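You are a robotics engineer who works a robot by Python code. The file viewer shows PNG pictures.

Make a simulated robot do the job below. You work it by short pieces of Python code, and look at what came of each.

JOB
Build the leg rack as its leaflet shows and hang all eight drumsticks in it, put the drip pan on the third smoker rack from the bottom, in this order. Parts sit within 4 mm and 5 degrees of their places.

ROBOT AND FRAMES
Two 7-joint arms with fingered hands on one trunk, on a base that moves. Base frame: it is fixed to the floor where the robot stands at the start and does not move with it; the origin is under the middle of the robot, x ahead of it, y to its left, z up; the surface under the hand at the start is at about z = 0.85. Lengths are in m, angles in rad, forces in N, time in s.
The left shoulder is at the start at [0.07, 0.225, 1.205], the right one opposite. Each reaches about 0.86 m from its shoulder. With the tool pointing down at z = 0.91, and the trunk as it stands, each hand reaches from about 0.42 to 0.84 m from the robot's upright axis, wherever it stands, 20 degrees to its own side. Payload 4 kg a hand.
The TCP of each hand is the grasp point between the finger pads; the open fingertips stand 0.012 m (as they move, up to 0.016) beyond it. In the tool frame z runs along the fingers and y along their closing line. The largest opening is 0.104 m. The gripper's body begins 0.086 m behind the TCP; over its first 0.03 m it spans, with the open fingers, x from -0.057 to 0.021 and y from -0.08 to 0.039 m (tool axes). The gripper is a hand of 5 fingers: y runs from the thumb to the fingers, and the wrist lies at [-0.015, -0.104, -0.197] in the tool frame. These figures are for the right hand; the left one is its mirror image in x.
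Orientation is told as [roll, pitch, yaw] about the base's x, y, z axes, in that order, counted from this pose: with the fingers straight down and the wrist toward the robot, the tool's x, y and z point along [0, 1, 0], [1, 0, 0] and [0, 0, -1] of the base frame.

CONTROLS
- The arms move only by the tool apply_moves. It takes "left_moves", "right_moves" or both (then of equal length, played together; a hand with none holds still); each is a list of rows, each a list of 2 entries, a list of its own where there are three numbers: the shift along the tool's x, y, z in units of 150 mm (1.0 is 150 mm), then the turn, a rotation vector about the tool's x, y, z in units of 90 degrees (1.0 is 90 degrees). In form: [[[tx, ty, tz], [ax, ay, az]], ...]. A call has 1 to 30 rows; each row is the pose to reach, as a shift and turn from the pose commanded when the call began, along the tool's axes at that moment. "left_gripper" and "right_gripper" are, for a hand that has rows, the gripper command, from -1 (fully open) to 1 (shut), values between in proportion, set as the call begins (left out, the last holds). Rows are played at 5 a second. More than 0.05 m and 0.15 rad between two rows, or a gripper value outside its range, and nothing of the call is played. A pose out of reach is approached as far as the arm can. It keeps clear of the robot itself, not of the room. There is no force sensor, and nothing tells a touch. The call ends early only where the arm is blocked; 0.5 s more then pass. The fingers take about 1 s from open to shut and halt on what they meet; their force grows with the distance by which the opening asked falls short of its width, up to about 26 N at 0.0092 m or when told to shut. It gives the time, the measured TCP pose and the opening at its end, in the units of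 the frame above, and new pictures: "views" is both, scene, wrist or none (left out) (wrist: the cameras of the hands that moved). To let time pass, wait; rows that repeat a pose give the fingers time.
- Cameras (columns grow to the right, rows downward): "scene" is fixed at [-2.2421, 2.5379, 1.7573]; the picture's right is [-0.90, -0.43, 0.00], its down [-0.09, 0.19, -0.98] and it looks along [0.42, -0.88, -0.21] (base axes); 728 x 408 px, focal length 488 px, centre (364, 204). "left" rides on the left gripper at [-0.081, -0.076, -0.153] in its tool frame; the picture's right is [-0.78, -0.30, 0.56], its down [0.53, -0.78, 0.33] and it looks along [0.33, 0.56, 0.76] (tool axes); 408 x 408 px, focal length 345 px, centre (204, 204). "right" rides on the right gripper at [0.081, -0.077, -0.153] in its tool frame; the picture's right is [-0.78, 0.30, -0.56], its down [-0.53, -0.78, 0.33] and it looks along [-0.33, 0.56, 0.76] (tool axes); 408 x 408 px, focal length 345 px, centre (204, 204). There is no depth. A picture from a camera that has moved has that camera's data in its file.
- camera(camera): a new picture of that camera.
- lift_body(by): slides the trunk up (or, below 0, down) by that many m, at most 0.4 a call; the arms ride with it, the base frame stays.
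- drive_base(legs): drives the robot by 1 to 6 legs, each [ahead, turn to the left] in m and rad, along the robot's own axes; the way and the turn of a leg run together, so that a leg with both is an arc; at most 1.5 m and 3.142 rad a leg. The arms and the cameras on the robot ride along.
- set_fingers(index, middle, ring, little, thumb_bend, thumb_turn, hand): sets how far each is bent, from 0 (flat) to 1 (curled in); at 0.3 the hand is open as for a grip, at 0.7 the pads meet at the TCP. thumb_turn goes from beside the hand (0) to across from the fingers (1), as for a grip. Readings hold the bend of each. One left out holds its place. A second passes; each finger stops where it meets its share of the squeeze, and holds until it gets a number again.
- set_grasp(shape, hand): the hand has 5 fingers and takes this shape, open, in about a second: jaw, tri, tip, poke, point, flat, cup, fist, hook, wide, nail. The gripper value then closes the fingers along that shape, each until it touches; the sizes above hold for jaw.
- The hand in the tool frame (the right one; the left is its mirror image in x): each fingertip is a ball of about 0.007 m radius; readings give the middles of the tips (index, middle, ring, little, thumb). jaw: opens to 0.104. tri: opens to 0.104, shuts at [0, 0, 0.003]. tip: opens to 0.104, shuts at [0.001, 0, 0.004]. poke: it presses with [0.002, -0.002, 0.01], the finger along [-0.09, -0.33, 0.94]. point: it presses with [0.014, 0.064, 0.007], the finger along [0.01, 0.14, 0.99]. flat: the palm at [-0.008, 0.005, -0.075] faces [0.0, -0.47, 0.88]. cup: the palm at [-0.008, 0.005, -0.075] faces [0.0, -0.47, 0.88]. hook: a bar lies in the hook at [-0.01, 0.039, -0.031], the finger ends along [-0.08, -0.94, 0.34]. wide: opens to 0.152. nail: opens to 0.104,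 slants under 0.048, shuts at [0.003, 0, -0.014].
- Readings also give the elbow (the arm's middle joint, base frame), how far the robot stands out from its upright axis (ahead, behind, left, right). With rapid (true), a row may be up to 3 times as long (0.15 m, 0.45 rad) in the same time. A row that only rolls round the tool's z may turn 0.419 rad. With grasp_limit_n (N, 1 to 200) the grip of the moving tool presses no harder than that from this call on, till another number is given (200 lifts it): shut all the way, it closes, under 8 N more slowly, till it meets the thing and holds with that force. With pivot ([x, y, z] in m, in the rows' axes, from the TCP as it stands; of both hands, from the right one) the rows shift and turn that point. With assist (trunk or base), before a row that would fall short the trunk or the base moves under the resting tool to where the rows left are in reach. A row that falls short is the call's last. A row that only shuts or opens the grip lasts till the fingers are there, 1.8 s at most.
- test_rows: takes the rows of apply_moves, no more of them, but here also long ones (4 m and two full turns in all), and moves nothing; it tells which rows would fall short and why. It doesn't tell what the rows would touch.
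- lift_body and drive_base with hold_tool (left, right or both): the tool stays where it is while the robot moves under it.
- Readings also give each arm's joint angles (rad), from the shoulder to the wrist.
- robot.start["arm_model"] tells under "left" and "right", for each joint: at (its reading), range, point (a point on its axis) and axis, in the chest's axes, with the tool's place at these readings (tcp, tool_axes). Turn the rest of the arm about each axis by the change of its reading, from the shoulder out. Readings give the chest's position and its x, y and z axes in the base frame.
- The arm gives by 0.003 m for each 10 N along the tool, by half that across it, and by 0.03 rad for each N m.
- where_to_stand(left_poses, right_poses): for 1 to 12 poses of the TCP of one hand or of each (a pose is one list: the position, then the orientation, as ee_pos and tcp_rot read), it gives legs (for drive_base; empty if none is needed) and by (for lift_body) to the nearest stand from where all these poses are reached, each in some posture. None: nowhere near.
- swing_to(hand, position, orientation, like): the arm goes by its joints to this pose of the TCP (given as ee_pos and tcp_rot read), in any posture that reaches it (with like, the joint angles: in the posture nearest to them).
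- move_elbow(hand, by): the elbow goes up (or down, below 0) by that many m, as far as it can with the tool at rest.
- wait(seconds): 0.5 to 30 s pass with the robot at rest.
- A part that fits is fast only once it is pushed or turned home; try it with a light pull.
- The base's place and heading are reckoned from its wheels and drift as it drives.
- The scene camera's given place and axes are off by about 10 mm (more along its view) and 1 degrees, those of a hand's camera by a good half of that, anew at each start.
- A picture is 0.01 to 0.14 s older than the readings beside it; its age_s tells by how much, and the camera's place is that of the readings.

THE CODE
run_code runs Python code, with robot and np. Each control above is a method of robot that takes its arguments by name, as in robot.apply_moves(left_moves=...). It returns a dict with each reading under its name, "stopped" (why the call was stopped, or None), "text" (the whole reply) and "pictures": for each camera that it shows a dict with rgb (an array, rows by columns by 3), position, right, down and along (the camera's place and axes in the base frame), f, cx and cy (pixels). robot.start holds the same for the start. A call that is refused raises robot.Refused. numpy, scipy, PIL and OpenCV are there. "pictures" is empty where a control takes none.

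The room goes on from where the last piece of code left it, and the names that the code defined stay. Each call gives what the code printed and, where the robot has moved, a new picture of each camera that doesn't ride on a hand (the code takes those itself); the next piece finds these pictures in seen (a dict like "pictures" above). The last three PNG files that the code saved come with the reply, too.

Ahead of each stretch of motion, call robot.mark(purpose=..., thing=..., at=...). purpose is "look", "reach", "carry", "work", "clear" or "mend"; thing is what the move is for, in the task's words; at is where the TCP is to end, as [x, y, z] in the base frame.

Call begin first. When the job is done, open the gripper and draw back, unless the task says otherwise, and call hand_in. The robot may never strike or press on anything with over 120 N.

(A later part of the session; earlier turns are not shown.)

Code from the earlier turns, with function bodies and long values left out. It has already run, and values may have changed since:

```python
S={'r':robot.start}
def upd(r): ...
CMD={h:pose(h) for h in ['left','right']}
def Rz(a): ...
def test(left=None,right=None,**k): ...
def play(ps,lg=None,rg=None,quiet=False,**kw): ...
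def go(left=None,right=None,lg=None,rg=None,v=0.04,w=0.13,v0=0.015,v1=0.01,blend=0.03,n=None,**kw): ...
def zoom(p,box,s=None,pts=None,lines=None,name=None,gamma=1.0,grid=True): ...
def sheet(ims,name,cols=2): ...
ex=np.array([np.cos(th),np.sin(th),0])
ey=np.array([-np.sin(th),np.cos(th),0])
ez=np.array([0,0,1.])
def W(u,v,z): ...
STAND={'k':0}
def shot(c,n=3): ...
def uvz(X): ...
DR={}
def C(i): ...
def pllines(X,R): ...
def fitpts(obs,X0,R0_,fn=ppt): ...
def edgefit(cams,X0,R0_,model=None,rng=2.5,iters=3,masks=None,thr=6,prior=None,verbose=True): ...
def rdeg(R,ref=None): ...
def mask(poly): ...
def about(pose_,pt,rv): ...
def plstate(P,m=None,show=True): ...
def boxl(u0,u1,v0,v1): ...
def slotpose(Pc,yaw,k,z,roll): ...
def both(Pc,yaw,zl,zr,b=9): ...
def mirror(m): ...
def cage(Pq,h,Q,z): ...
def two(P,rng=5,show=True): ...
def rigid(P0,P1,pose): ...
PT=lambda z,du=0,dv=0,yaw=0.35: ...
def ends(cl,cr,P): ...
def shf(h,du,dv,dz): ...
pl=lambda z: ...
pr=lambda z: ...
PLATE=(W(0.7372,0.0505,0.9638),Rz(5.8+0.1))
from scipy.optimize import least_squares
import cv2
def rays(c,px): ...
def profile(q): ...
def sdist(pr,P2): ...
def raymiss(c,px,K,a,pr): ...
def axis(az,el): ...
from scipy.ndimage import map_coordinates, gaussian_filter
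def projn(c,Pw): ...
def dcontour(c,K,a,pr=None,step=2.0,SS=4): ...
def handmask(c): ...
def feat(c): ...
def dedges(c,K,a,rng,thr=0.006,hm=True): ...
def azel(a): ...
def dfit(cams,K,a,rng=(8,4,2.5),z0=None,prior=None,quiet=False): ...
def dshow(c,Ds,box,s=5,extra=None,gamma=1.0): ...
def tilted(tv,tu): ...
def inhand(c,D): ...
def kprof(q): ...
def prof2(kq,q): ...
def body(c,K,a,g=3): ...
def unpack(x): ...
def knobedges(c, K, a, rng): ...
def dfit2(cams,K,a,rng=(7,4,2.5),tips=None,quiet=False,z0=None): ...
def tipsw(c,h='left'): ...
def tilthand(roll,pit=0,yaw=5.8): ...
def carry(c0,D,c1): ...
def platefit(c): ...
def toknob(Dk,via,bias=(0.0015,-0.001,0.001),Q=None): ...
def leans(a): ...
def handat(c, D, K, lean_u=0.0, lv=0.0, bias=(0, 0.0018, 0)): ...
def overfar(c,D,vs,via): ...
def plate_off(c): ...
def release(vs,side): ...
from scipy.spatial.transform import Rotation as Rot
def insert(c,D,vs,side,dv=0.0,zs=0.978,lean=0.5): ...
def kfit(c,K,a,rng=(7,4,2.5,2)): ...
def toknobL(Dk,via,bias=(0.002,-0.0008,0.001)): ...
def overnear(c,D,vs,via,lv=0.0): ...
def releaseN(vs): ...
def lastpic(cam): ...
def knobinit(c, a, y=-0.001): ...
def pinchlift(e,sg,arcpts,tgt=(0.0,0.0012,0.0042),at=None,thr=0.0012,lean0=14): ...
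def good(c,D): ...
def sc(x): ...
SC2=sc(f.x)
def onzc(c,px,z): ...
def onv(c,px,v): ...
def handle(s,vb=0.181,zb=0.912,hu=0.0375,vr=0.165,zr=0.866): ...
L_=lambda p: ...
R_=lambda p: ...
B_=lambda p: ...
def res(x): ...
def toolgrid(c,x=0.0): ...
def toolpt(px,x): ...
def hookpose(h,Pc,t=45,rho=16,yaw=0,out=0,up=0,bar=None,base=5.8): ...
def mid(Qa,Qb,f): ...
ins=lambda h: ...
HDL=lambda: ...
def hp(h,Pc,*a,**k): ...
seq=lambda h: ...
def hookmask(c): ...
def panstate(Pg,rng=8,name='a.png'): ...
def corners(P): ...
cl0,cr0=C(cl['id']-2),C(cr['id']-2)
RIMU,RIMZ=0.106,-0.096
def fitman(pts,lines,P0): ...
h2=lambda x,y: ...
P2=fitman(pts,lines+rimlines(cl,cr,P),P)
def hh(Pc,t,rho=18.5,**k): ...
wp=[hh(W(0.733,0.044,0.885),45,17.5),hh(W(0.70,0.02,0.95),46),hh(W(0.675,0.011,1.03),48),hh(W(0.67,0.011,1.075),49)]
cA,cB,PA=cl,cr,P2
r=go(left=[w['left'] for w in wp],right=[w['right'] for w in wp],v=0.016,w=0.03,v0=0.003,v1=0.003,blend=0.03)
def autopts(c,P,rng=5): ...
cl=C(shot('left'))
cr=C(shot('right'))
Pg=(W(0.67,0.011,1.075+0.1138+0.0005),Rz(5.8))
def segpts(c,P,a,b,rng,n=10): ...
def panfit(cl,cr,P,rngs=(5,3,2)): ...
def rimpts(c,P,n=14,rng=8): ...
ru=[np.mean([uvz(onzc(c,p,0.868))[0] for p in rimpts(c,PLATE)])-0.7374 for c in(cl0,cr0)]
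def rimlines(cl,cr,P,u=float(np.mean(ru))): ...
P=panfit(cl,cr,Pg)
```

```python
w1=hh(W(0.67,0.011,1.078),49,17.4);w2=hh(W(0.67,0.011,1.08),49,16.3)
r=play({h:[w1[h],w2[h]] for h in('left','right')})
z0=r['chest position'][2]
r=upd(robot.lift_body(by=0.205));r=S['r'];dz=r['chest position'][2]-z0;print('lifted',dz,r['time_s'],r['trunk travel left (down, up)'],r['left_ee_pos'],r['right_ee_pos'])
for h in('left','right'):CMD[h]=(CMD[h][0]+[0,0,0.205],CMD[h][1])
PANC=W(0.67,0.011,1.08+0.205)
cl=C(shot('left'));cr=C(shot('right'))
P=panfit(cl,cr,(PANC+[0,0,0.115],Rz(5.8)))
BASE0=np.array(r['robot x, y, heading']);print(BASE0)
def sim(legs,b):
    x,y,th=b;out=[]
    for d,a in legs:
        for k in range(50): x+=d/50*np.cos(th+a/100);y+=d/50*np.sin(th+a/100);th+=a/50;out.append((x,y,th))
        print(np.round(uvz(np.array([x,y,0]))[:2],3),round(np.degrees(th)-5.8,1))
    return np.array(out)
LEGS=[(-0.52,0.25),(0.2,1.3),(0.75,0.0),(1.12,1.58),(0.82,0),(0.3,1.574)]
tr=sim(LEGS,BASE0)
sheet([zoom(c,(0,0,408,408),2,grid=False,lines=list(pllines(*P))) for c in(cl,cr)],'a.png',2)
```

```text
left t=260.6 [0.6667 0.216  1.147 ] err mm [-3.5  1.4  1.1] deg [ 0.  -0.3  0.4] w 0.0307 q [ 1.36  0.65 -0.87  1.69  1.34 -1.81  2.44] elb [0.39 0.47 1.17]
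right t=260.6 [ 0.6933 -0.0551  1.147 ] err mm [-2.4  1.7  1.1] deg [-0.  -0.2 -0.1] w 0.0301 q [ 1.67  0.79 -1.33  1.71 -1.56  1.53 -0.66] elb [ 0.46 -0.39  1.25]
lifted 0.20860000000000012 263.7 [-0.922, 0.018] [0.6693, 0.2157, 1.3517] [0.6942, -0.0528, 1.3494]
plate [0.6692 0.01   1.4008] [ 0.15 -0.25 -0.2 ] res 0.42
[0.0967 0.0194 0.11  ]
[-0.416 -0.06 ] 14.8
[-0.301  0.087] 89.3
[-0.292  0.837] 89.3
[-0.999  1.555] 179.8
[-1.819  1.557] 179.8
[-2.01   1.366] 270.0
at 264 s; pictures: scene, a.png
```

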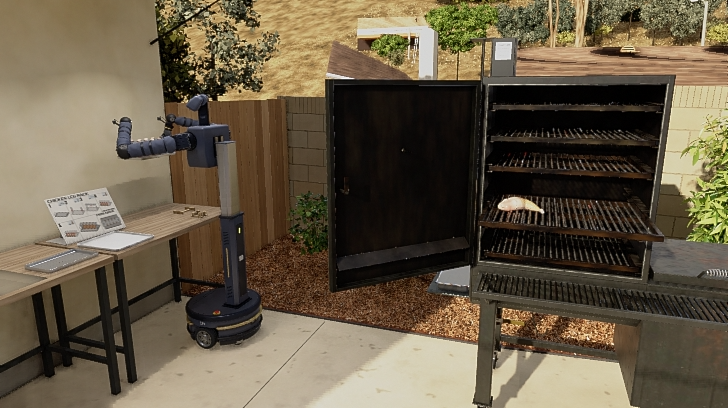

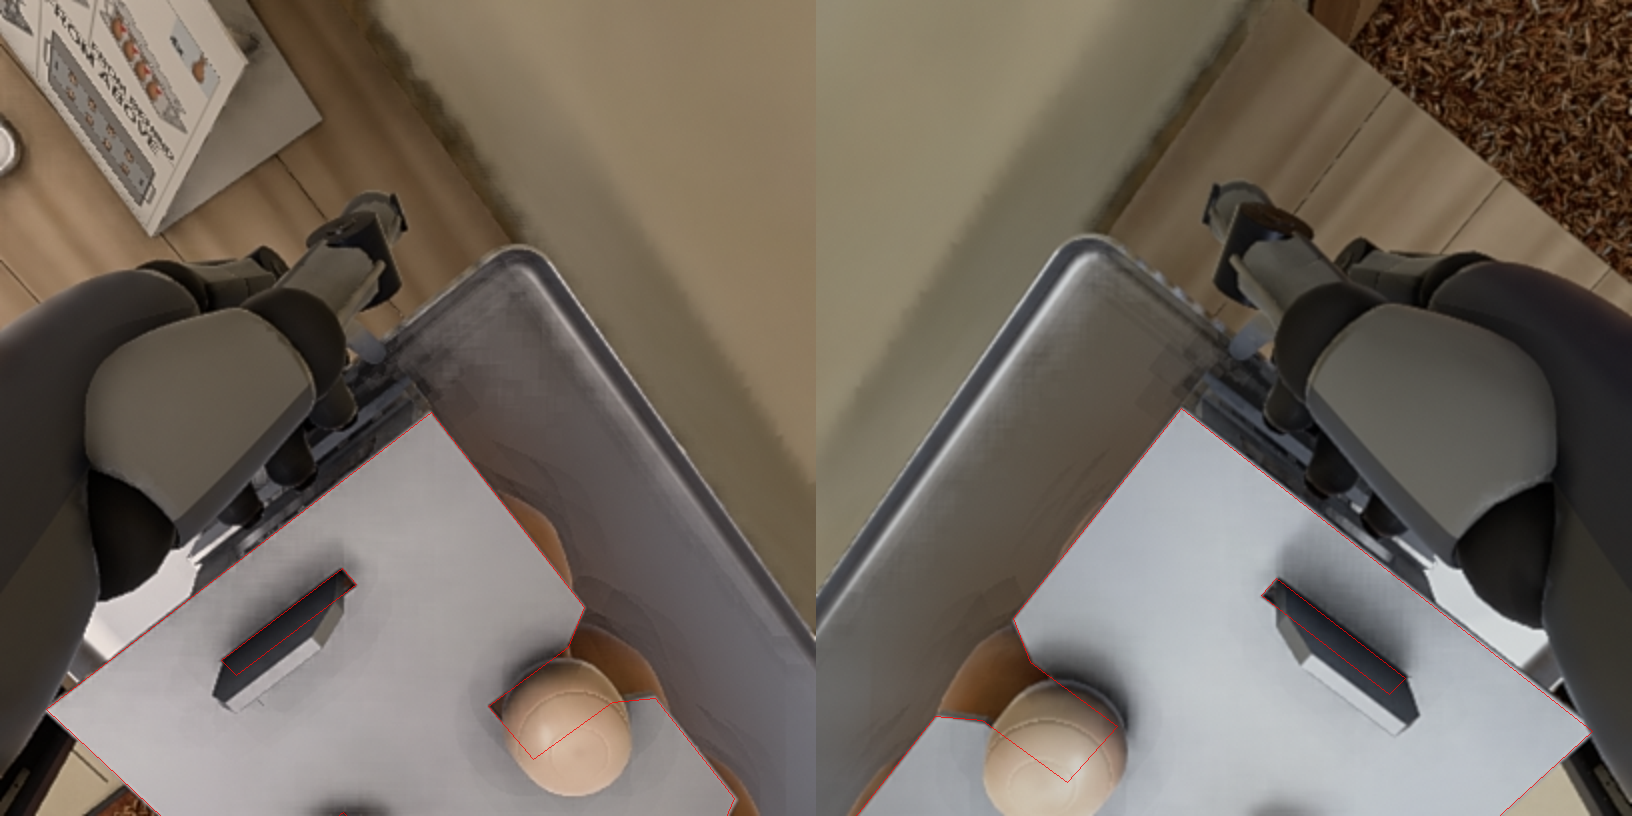

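```python
ref=(cl,cr,P)
def virt(c,b=None):
    b=np.array(S['r']['robot x, y, heading']) if b is None else b
    R=Rz(np.degrees(BASE0[2]-b[2]));o=dict(c);t=lambda X:R@(X-[b[0],b[1],0])+[BASE0[0],BASE0[1],0]
    for k in('position','X'):o[k]=t(c[k])
    for k in('right','down','along','Q'):o[k]=R@c[k]
    return o
def look(P0):
    wl,wr=C(shot('left')),C(shot('right'));cl,cr=virt(wl),virt(wr)
    P=panfit(cl,cr,P0);b=S['r']['robot x, y, heading']
    print('t',S['r']['time_s'],'stopped',S['r']['stopped'],'base uv',uvz(np.array([b[0],b[1],0]))[:2],round(np.degrees(b[2])-5.8,1),S['r']['left_bend'],S['r']['right_bend'])
    sheet([zoom(c,(0,0,408,408),2,grid=False,lines=list(pllines(*P)),gamma=0.8) for c in(cl,cr)],'a.png',2)
    return wl,wr,cl,cr,P
robot.mark(purpose='carry',thing='drip pan',at=[float(x) for x in W(-2.0,0.6,1.27)])
upd(robot.drive_base(legs=[[-0.52,0.25],[0.2,1.33]]))
wl,wr,cl,cr,P=look(P)
```

```text
plate [0.6692 0.0076 1.4021] [-1.2   1.93  0.04] res 0.58
t 323.5 stopped None base uv [-0.3023  0.0872] 92.9 [0.7, 0.74, 0.74, 0.73, 0.8, 0.13] [0.7, 0.74, 0.74, 0.73, 0.78, 0.14]
at 324 s; pictures: scene, a.png
```

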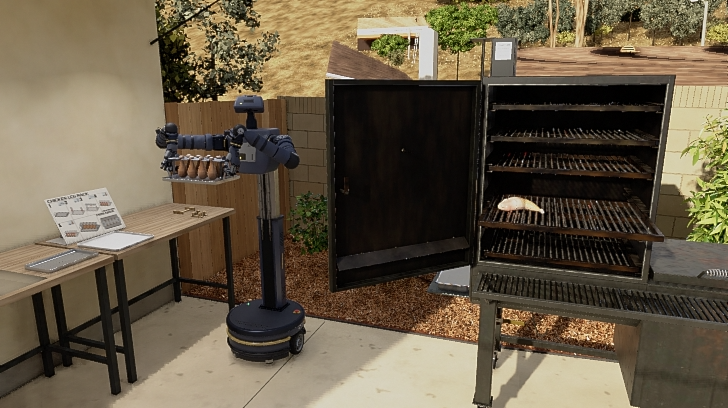

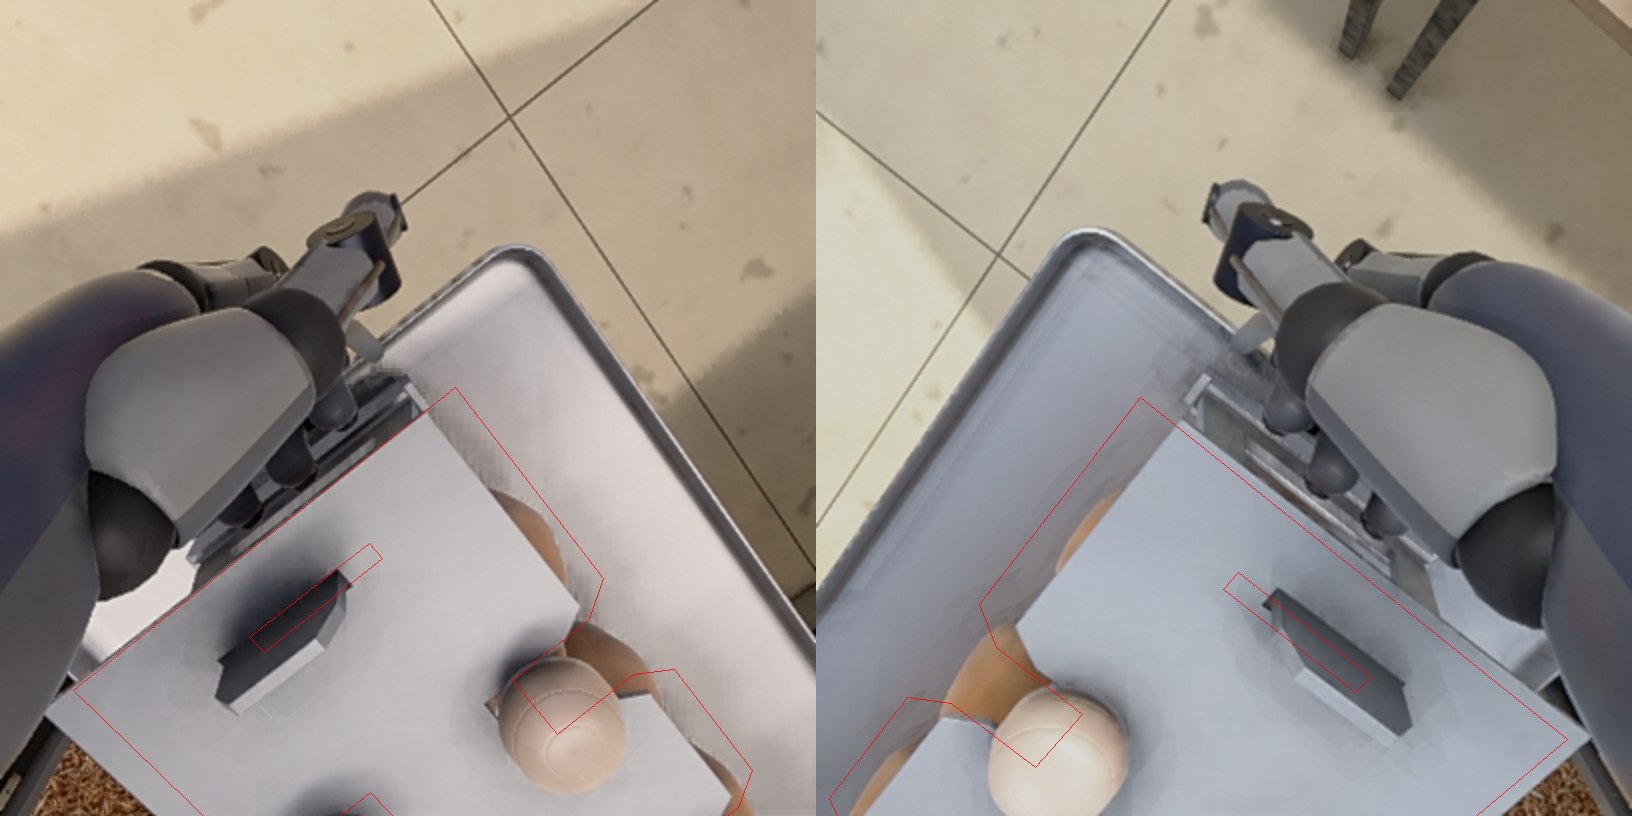

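```python
print(S['r']['text'][:1500])
print(DR, STAND)
s=seen['scene'];SCn=dict(SC2);SCn['rgb']=s['rgb']
b=S['r']['robot x, y, heading']
circ=lambda z,r_=0.27:np.array([[b[0]+r_*np.cos(a),b[1]+r_*np.sin(a),z] for a in np.linspace(0,2*np.pi,40)])
zoom(SCn,(140,80,340,380),5,lines=[circ(0.05),circ(0.27)]+[np.array([c['position']-[0,0,0.02],c['position']+[0,0,0.02]]) for c in(wl,wr)],name='a.png',gamma=0.7)
```

```text
time_s: 323.5
left_ee_pos: [-0.5265, 0.6139, 1.351]
left_tcp_rot: [-0.444, 0.813, 2.96]
left_gripper_width: 0.0307
left_shape: hook
left_bend: [0.7, 0.74, 0.74, 0.73, 0.8, 0.13]
left_fingertips: [[-0.0073, 0.0279, -0.0205], [0.0097, 0.0191, -0.0219], [0.0278, 0.0151, -0.0254], [0.046, 0.0158, -0.0353], [-0.0467, 0.049, -0.042]]
left_joint angles: [1.339, 0.66, -0.86, 1.705, 1.33, -1.794, 2.433]
left_elbow: [-0.7659, 0.3262, 1.3784]
right_ee_pos: [-0.2568, 0.6521, 1.3517]
right_tcp_rot: [0.416, 0.835, 0.459]
right_gripper_width: 0.03
right_shape: hook
right_bend: [0.7, 0.74, 0.74, 0.73, 0.78, 0.14]
right_fingertips: [[0.0087, 0.0264, -0.022], [-0.0101, 0.0183, -0.022], [-0.0283, 0.0149, -0.0268], [-0.046, 0.0159, -0.0348], [0.0481, 0.0492, -0.0417]]
right_joint angles: [1.653, 0.794, -1.319, 1.703, -1.548, 1.517, -0.674]
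right_elbow: [0.0891, 0.4378, 1.4539]
trunk travel left (down, up): [-0.923, 0.017]
robot x, y, heading: [-0.3096, 0.0562, 1.722]
stands out: [0.646, 0.27, 0.496, 0.521]
chest position: [-0.3058, 0.0599, 1.4278]
chest axes: [[-0.1509, 0.9885, -0.0032], [-0.9886, -0.1509, 0.0], [-0.0005, 0.0031, 1.0]]
{0: array([ 0.0004, -0.0002,  0.0014]), 2: array([ 0.0007, -0.0011, -0.0003])} {'k': 2}
at 324 s; pictures: a.png
```

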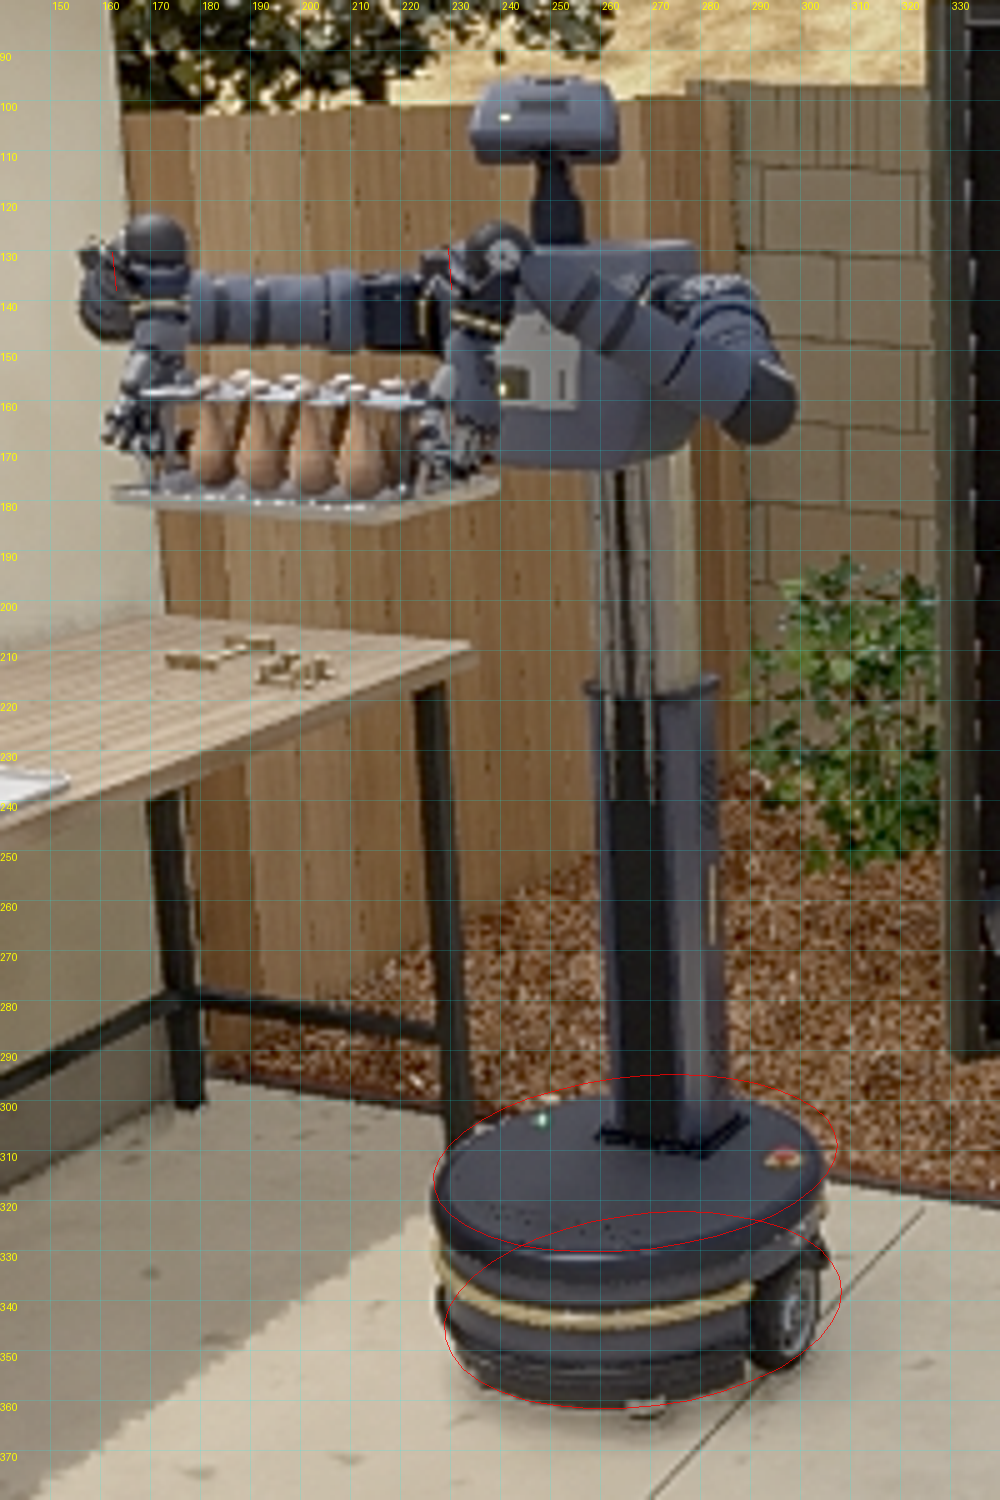

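```python
from PIL import Image
def floormap(cams,tr=None,name='a.png',u0=-3.0,u1=1.0,v0=-0.6,v1=2.8,res=0.004,z=0.0):
    vs_,us_=np.meshgrid(np.arange(v1,v0,-res),np.arange(u1,u0,-res))
    Pw=us_[...,None]*ex+vs_[...,None]*ey+z*ez;im=np.zeros(Pw.shape,np.uint8)+40
    for c in cams:
        d=Pw-c['position'];zz=d@c['along'];x=c['cx']+c['f']*(d@c['right'])/zz;y=c['cy']+c['f']*(d@c['down'])/zz
        H,Wd=c['rgb'].shape[:2];ok=(zz>0)&(x>0)&(x<Wd-1)&(y>0)&(y<H-1)
        if c.get('cam') in('left','right'):
            xx=x if c['cam']=='left' else 408-x;ok&=(y<130)|((xx>215)&(y<120+(xx-275)*1.5))
        im[ok]=c['rgb'][y[ok].astype(int),x[ok].astype(int)]
    T=lambda u,v:(int((v1-v)/res),int((u1-u)/res))
    cv2.line(im,T(-1.685,0.38),T(-1.146,0.906),(255,0,0),2);cv2.rectangle(im,T(-1.69,0.38),T(-2.47,-0.25),(255,0,0),2);cv2.rectangle(im,T(-1.74,0.38),T(-2.43,0.72),(255,120,0),1)
    if tr is not None:
        for x,y,th in tr[::6]:
            p=uvz(np.array([x,y,0]));cv2.circle(im,T(p[0],p[1]),int(0.27/res),(0,200,255),1)
    Image.fromarray(im).save(name)
FL=[wl,wr]
b=np.array(S['r']['robot x, y, heading'])
LEGS=[(0.77,0.0),(1.10,1.52),(0.93,0),(0.3,1.57)]
tr=sim(LEGS,b);floormap([SCn]+FL,tr)
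```

```text
[-0.341  0.856] 92.9
[-1.063  1.544] 180.0
[-1.993  1.545] 180.0
[-2.184  1.354] 269.9
at 324 s; pictures: a.png
```

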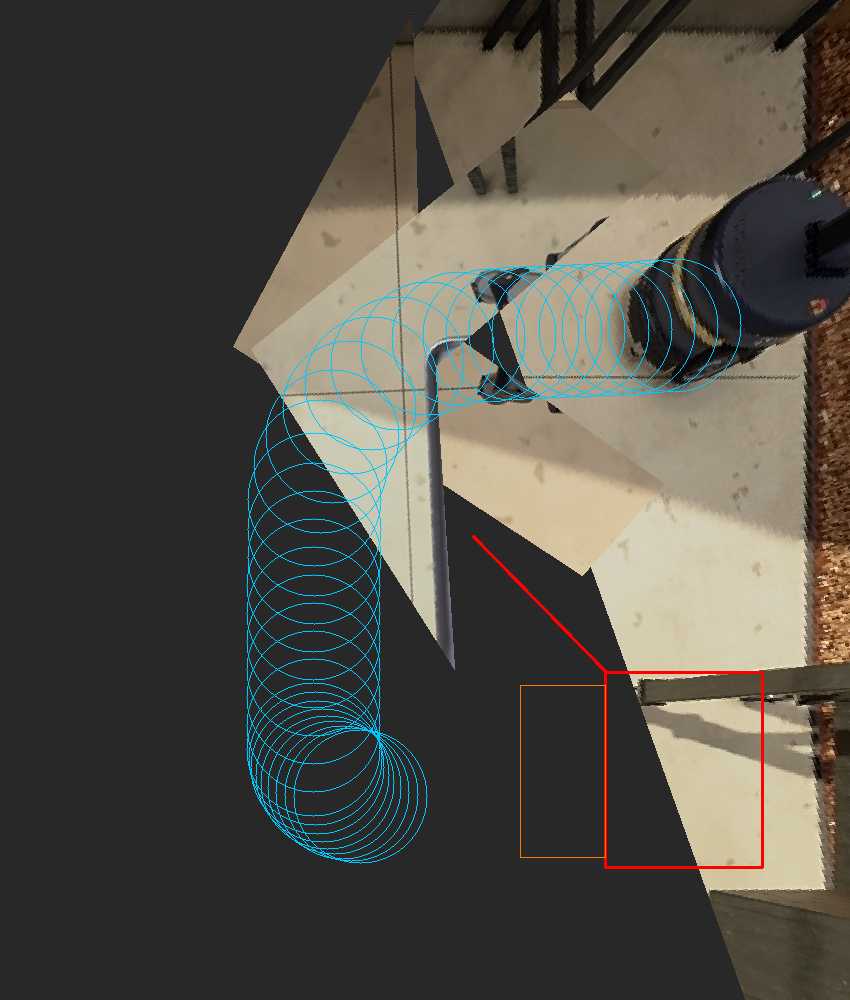

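```python
upd(robot.drive_base(legs=[[0.79,0.0],[1.12,1.54]]))
wl,wr,cl,cr,_=look(ref[2])
FL+=[wl,wr];SCn['rgb']=S['r']['pictures']['scene']['rgb']
b=np.array(S['r']['robot x, y, heading'])
floormap([SCn]+FL,None,'b.png')
```

```text
plate [0.6683 0.0099 1.4002] [ 1.12  2.21 -0.15] res 0.78
t 386.4 stopped None base uv [-1.0775  1.5423] -175.8 [0.7, 0.74, 0.74, 0.73, 0.8, 0.13] [0.71, 0.74, 0.74, 0.72, 0.78, 0.14]
at 386 s; pictures: scene, a.png, b.png
```

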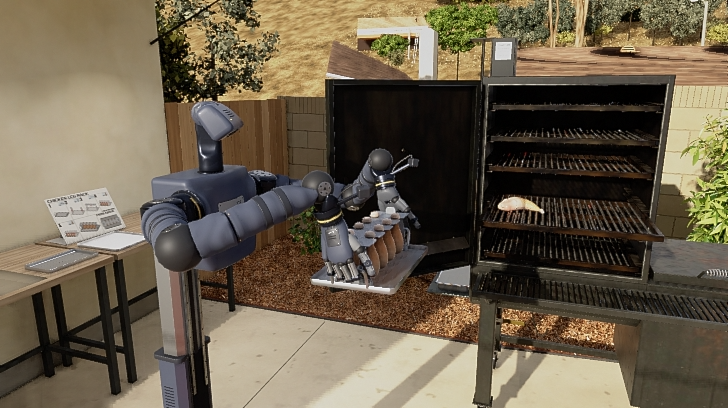

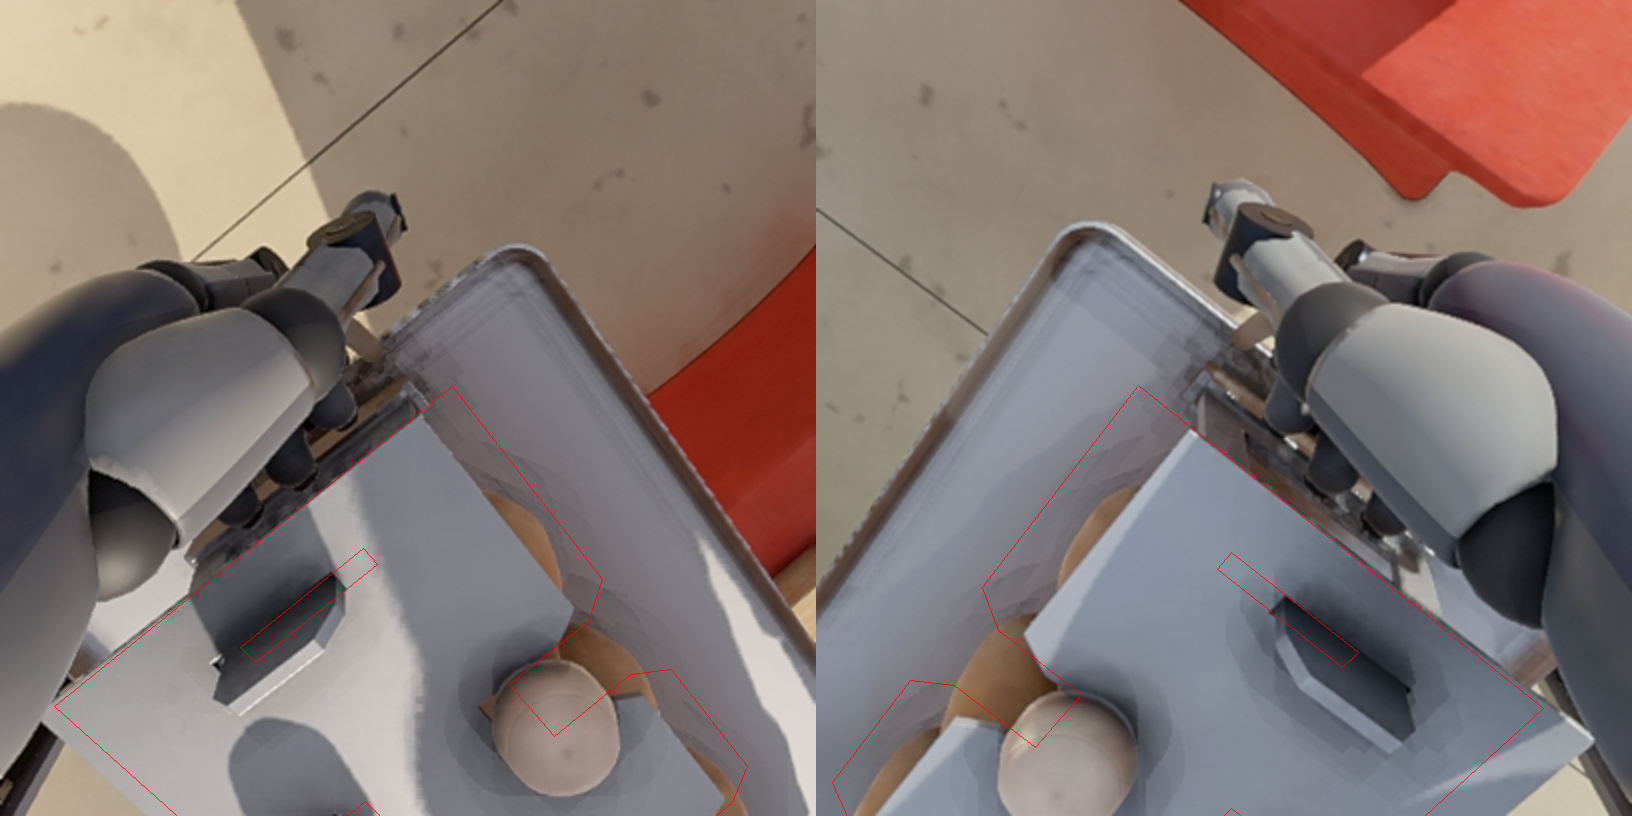

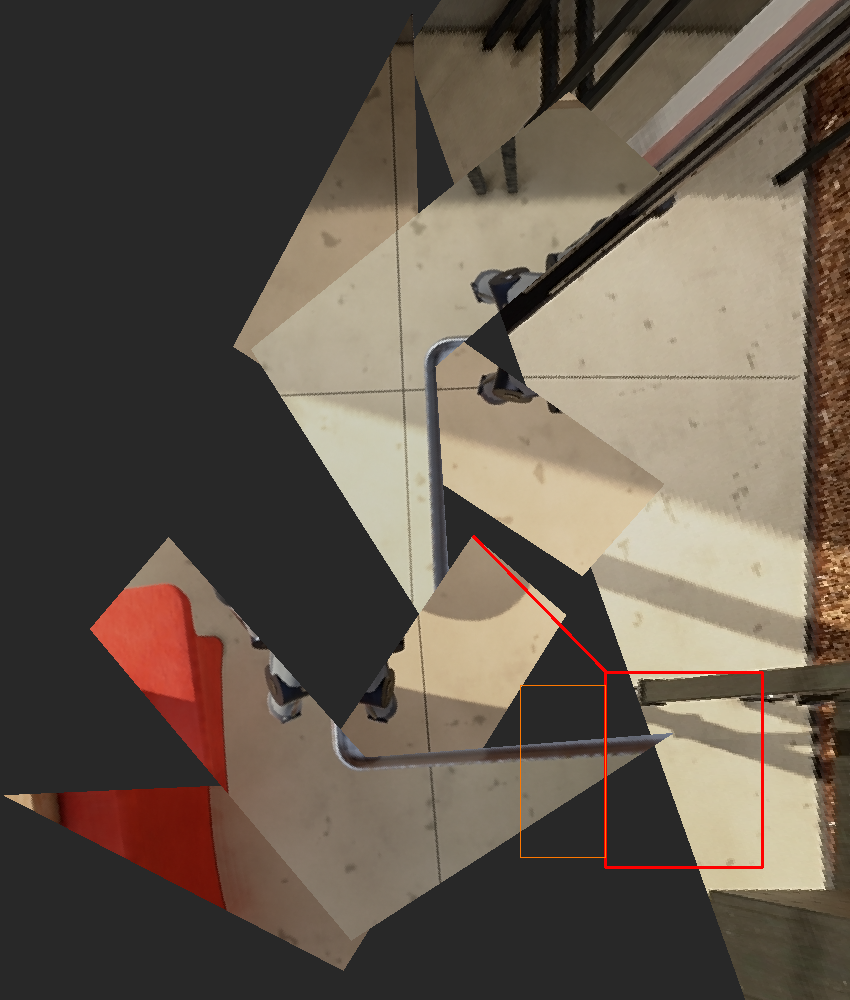

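```python
def virt2(wl,wr):
    # planar transform that takes the hands as read now to where they are commanded
    A=[wl['X'],wr['X']];B=[CMD['left'][0]+HERR['left'],CMD['right'][0]+HERR['right']]
    ang=np.mean([np.arctan2((M:=CMD[c['cam']][1]@c['Q'].T)[1,0]-M[0,1],M[0,0]+M[1,1])*np.array(1) for c in(wl,)])
    a=A[0]-A[1];b_=B[0]-B[1];ang=np.arctan2(b_[1],b_[0])-np.arctan2(a[1],a[0]);R=Rz(np.degrees(ang))
    t=(B[0]+B[1])/2-R@(A[0]+A[1])/2;t[2]=0;out=[]
    for c in(wl,wr):
        o=dict(c)
        for k in('position','X'):o[k]=R@c[k]+t
        for k in('right','down','along','Q'):o[k]=R@c[k]
        out.append(o)
    return out[0],out[1],(R,t)
HERR={c['cam']:c['X']-CMD[c['cam']][0] for c in ref[:2]};print(HERR)
def kfit2(c,P,side,k):
    K=P[0]+P[1]@[side*0.029,k*0.0637,0];a=-P[1][:,2]
    import io,contextlib
    with contextlib.redirect_stdout(io.StringIO()): K,_=kfit(c,K,a,rng=(8,5,3,2))
    return np.round(P[1].T@(K-P[0]),4)[:2]
for a_,b_ in((ref[0],ref[1]),(FL[0],FL[1]),(FL[2],FL[3])):
    cl,cr,_=virt2(a_,b_);P=panfit(cl,cr,ref[2],rngs=(8,5,3,2))
    print('  hands',[(np.round(uvz(c['X']-CMD[c['cam']][0])*1000,1).tolist(),np.round(np.degrees(uvz(Rot.from_matrix(c['Q']@CMD[c['cam']][1].T).as_rotvec())),1).tolist()) for c in(cl,cr)],'knobs',kfit2(cl,P,1,1.5),kfit2(cr,P,1,-1.5))
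sheet([zoom(c,(0,0,408,408),2,grid=False,lines=list(pllines(*P))+[np.array([P[0]+P[1]@[np.mean(ru),y,-0.0958] for y in(-0.15,0.15)])]) for c in(cl,cr)],'a.png',2)
zoom(SCn,(280,140,440,310),9,name='b.png',gamma=0.7,grid=False)
```

```text
{'left': array([0.0006, 0.0001, 0.0003]), 'right': array([-0.0006,  0.002 , -0.0012])}
plate [0.6692 0.01   1.4008] [ 0.15 -0.27 -0.19] res 0.42
  hands [([0.7, 0.1, 0.3], [-0.1, -0.1, 0.3]), ([-0.4, 2.1, -1.2], [-0.3, 0.3, 0.1])] knobs [0.0317 0.0935] [ 0.0272 -0.0965]
plate [0.6681 0.0115 1.4019] [-0.17 -1.59 -0.08] res 0.6
  hands [([0.7, 0.4, 0.5], [-0.5, -0.9, 0.3]), ([-0.4, 1.7, 0.6], [1.3, 0.5, 0.3])] knobs [0.032  0.0945] [ 0.027  -0.0971]
plate [0.6665 0.0109 1.4011] [ 0.14 -2.2  -0.1 ] res 0.47
  hands [([0.7, -0.4, -0.2], [-0.6, -1.5, 0.9]), ([-0.4, 2.6, -0.4], [2.2, 1.2, 0.9])] knobs [0.0322 0.0953] [ 0.0271 -0.0974]
at 386 s; pictures: a.png, b.png
```

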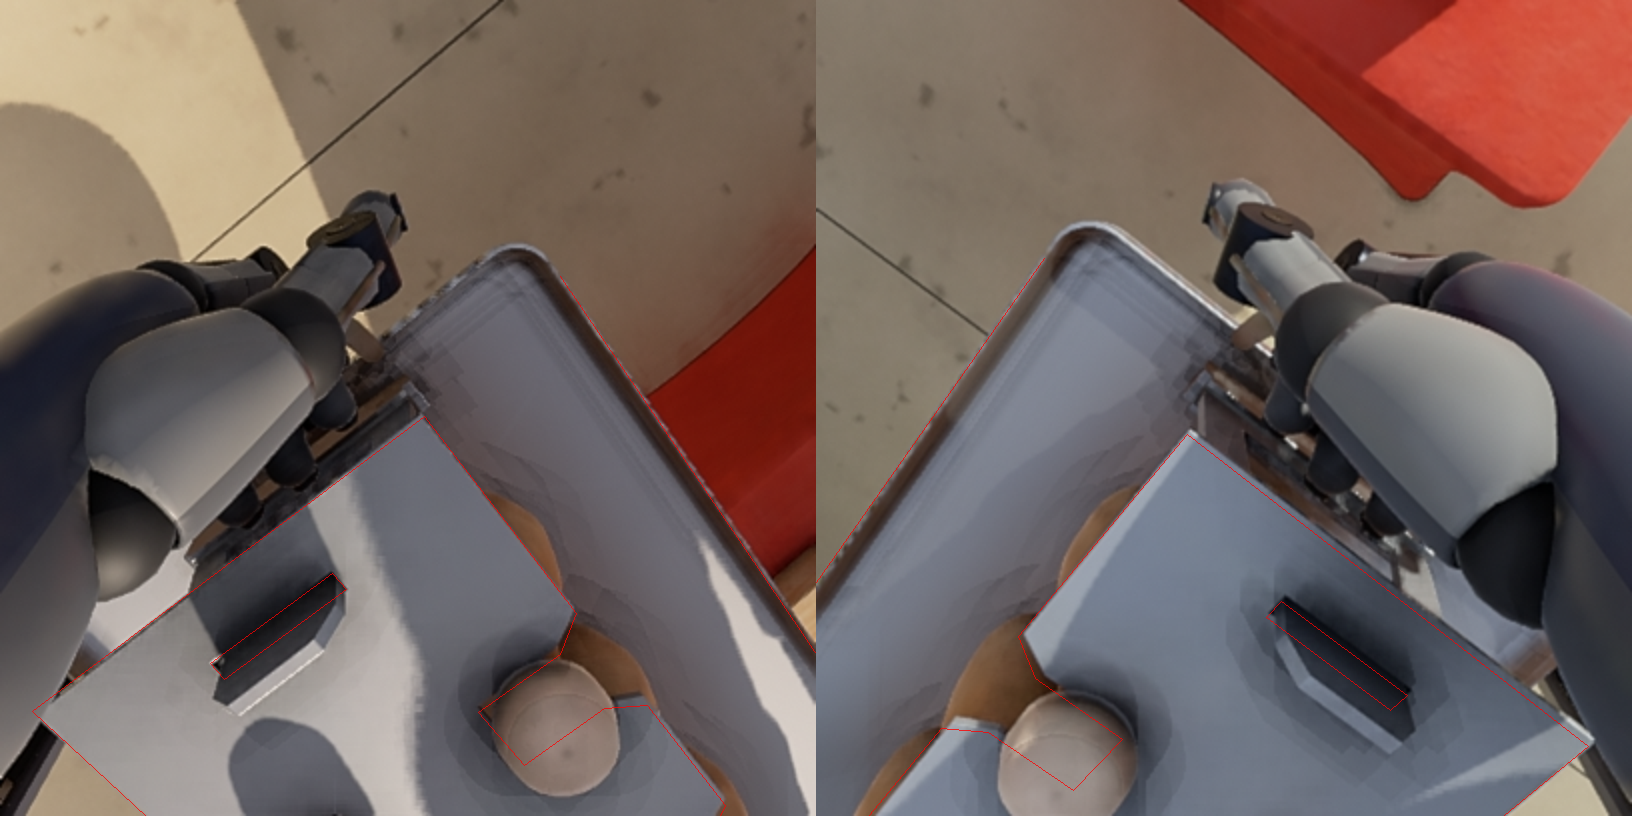

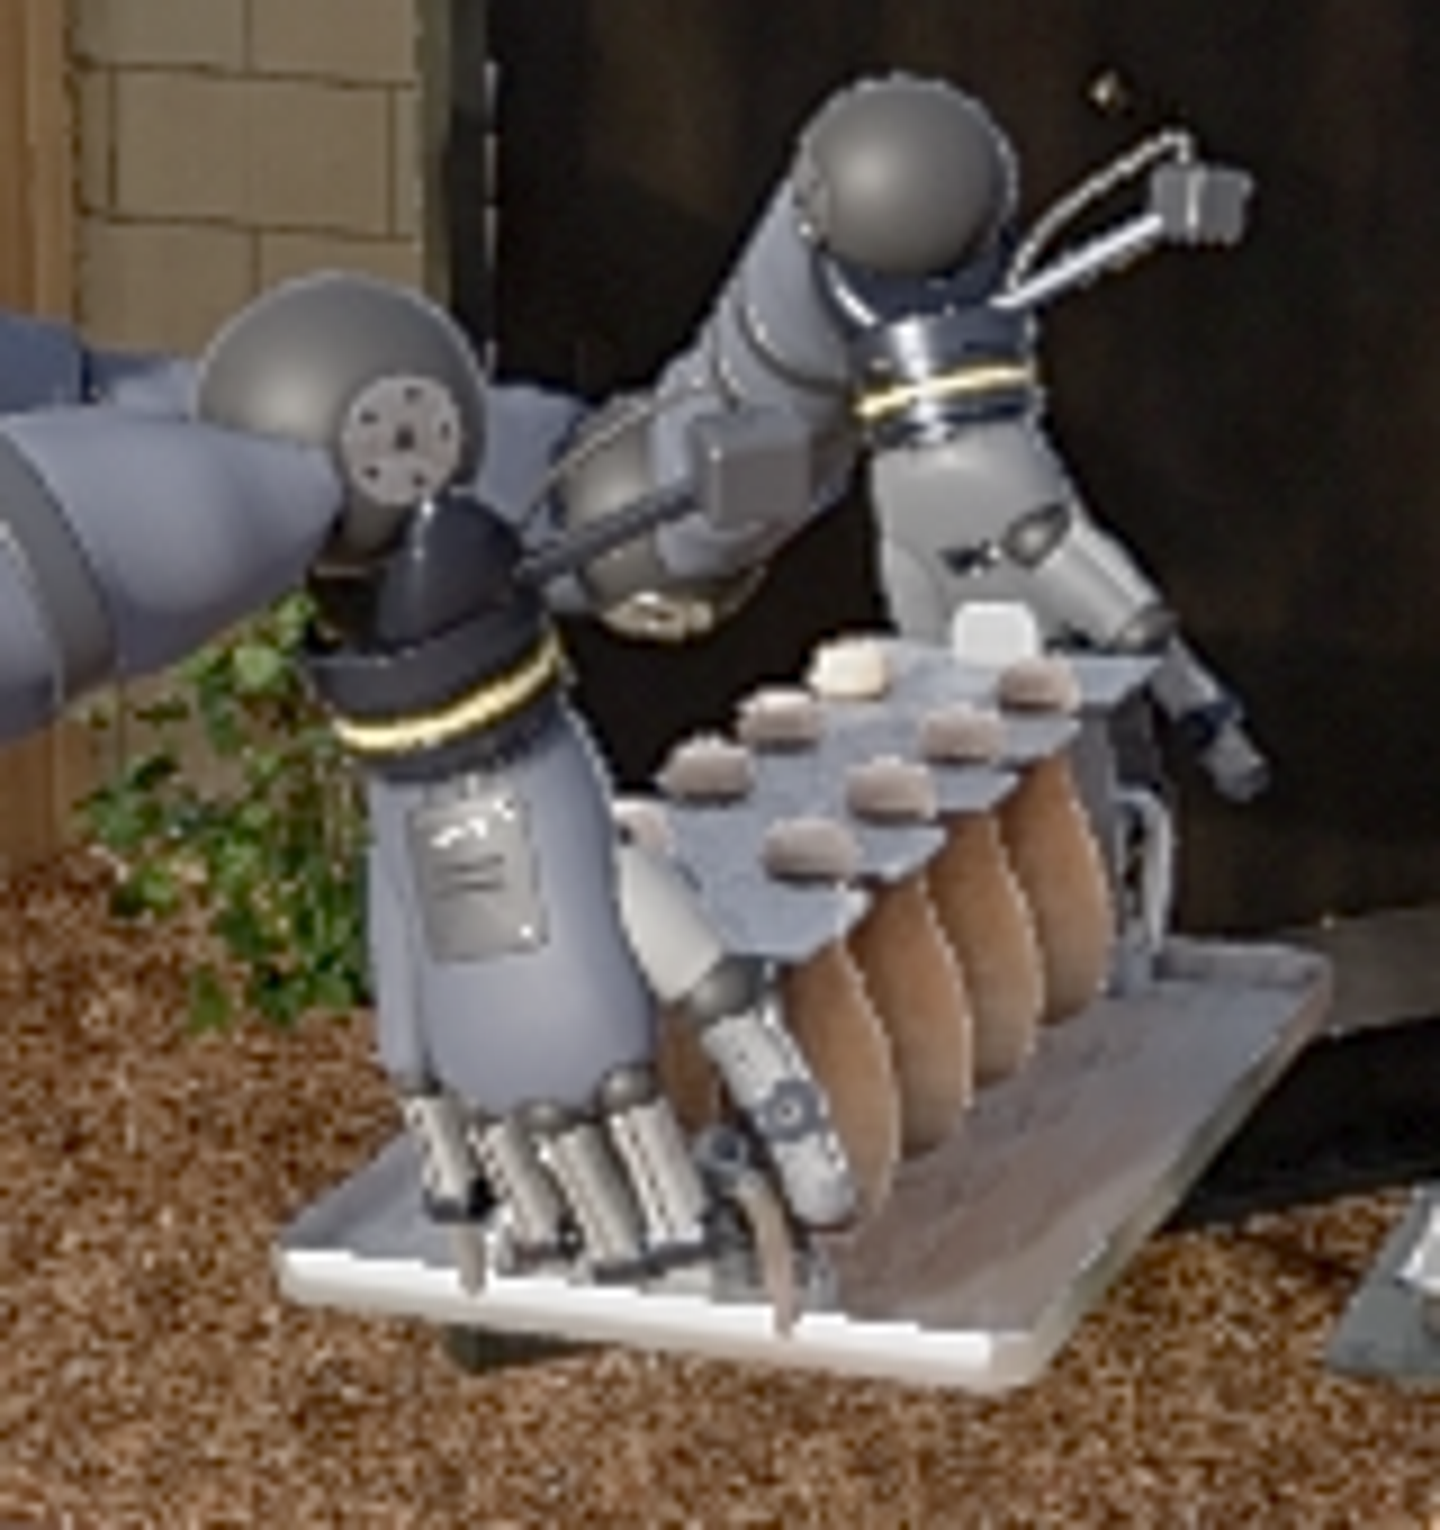

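```python
Z=lambda x,y:np.array([x,y])/9+[280,140]
mp=[((0.032,-0.0955,0.007),Z(810,848)),((0.028,-0.0319,0.007),Z(890,787)),((0.029,0.0319,0.007),Z(962,733)),((0.032,0.0955,0.007),Z(1036,685)),((-0.029,-0.0319,0.007),Z(707,767)),((-0.029,0.0319,0.007),Z(780,715)),((-0.029,0.0955,0.007),Z(850,668))]
VP=[(P[0]+P[1]@np.array(m),p) for m,p in mp]+[(cr['position']-0.012*cr['along'],Z(755,468)),(cl['position']-0.012*cl['along'],Z(1203,203))]
def tobase(X,b): return Rz(np.degrees(b[2]-BASE0[2]))@(X-[BASE0[0],BASE0[1],0])+[b[0],b[1],0]
def locate(VP,b0):
    f=least_squares(lambda b:np.concatenate([projn(SC2,tobase(X,b))[0]-p for X,p in VP]),b0,loss='soft_l1');b=f.x
    print('true base uv',uvz(np.array([b[0],b[1],0]))[:2],round((np.degrees(b[2])-5.8)%360,1),np.round(f.fun,1));return b
bt=locate(VP,b)
for LEGS in ([(0.80,0.0),(0.42,1.57)],):
    sim(LEGS,bt)
for v0,z3 in((0.30,1.18),(0.38,1.2),(0.46,1.22)):
    print(z3,[np.round(uvz(onzc(SC2,px,z3)),3).tolist() for px in [(478.3,221),(664,236.5),(498,208),(544,214),(505,193),(629,201.5)]])
```

```text
true base uv [-1.0061  1.5711] 178.8 [ 0.6 -0.  -0.8 -0.3 -0.1 -0.5  0.2 -0.9 -1.2  0.6 -0.2  0.2  0.3 -0.2  0.2  2.9  0.6 -0.8]
[-1.806  1.588] -181.2
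[-2.079  1.327] -91.3
1.18 [[-1.738, 0.629, 1.18], [-2.454, 0.623, 1.18], [-1.798, 0.356, 1.18], [-2.009, 0.406, 1.18], [-1.803, -0.014, 1.18], [-2.418, -0.006, 1.18]]
1.2 [[-1.746, 0.703, 1.2], [-2.437, 0.697, 1.2], [-1.804, 0.439, 1.2], [-2.008, 0.487, 1.2], [-1.809, 0.082, 1.2], [-2.402, 0.091, 1.2]]
1.22 [[-1.754, 0.777, 1.22], [-2.42, 0.772, 1.22], [-1.81, 0.523, 1.22], [-2.007, 0.569, 1.22], [-1.815, 0.179, 1.22], [-2.387, 0.187, 1.22]]
at 386 s; pictures: none, as the robot has not moved
```

```python
LEGS=[(0.87,0.03),(0.52,1.562)]
sim(LEGS,bt)
b_odo0=np.array(S['r']['robot x, y, heading']);bt0=bt.copy()
upd(robot.drive_base(legs=[list(LEGS[0])]))
def look2(show=True):
    wl,wr=C(shot('left')),C(shot('right'));cl,cr,T=virt2(wl,wr)
    P=panfit(cl,cr,S.get('P',ref[2]),rngs=(8,5,3,2));S['P']=P
    print('t',S['r']['time_s'],'stopped',S['r']['stopped'],S['r']['robot x, y, heading'],'hands',[(np.round(uvz(c['X']-CMD[c['cam']][0])*1000,1).tolist(),np.round(np.degrees(uvz(Rot.from_matrix(c['Q']@CMD[c['cam']][1].T).as_rotvec())),1).tolist()) for c in(cl,cr)],'knobs',kfit2(cl,P,1,1.5),kfit2(cr,P,1,-1.5))
    if show: sheet([zoom(c,(0,0,408,408),2,grid=False,lines=list(pllines(*P)),gamma=0.7) for c in(cl,cr)],'a.png',2)
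    return cl,cr,P
S['P']=P
cl,cr,P=look2()
def totrue(c,b):
    o=dict(c);R=Rz(np.degrees(b[2]-BASE0[2]))
    for k in('position','X'):o[k]=tobase(c[k],b)
    for k in('right','down','along','Q'):o[k]=R@c[k]
    return o
b1=sim(LEGS[:1],bt)[-1];SCn['rgb']=S['r']['pictures']['scene']['rgb']
floormap([totrue(cl,b1),totrue(cr,b1)],sim(LEGS[1:],b1),'b.png',u0=-4.0,u1=-1.0)
```

```text
[-1.876  1.577] -179.5
[-2.206  1.244] -90.0
plate [0.6664 0.0102 1.3994] [-0.16 -2.23 -0.11] res 0.43
t 406.4 stopped None [-2.0608, 1.2778, -2.964] hands [([0.6, -1.2, -2.5], [-0.8, -1.3, 1.0]), ([-0.4, 3.3, -1.4], [2.1, 1.2, 0.9])] knobs [0.0324 0.0956] [ 0.0271 -0.0962]
[-1.876  1.577] -179.5
[-2.206  1.244] -90.0
at 407 s; pictures: scene, a.png, b.png
```

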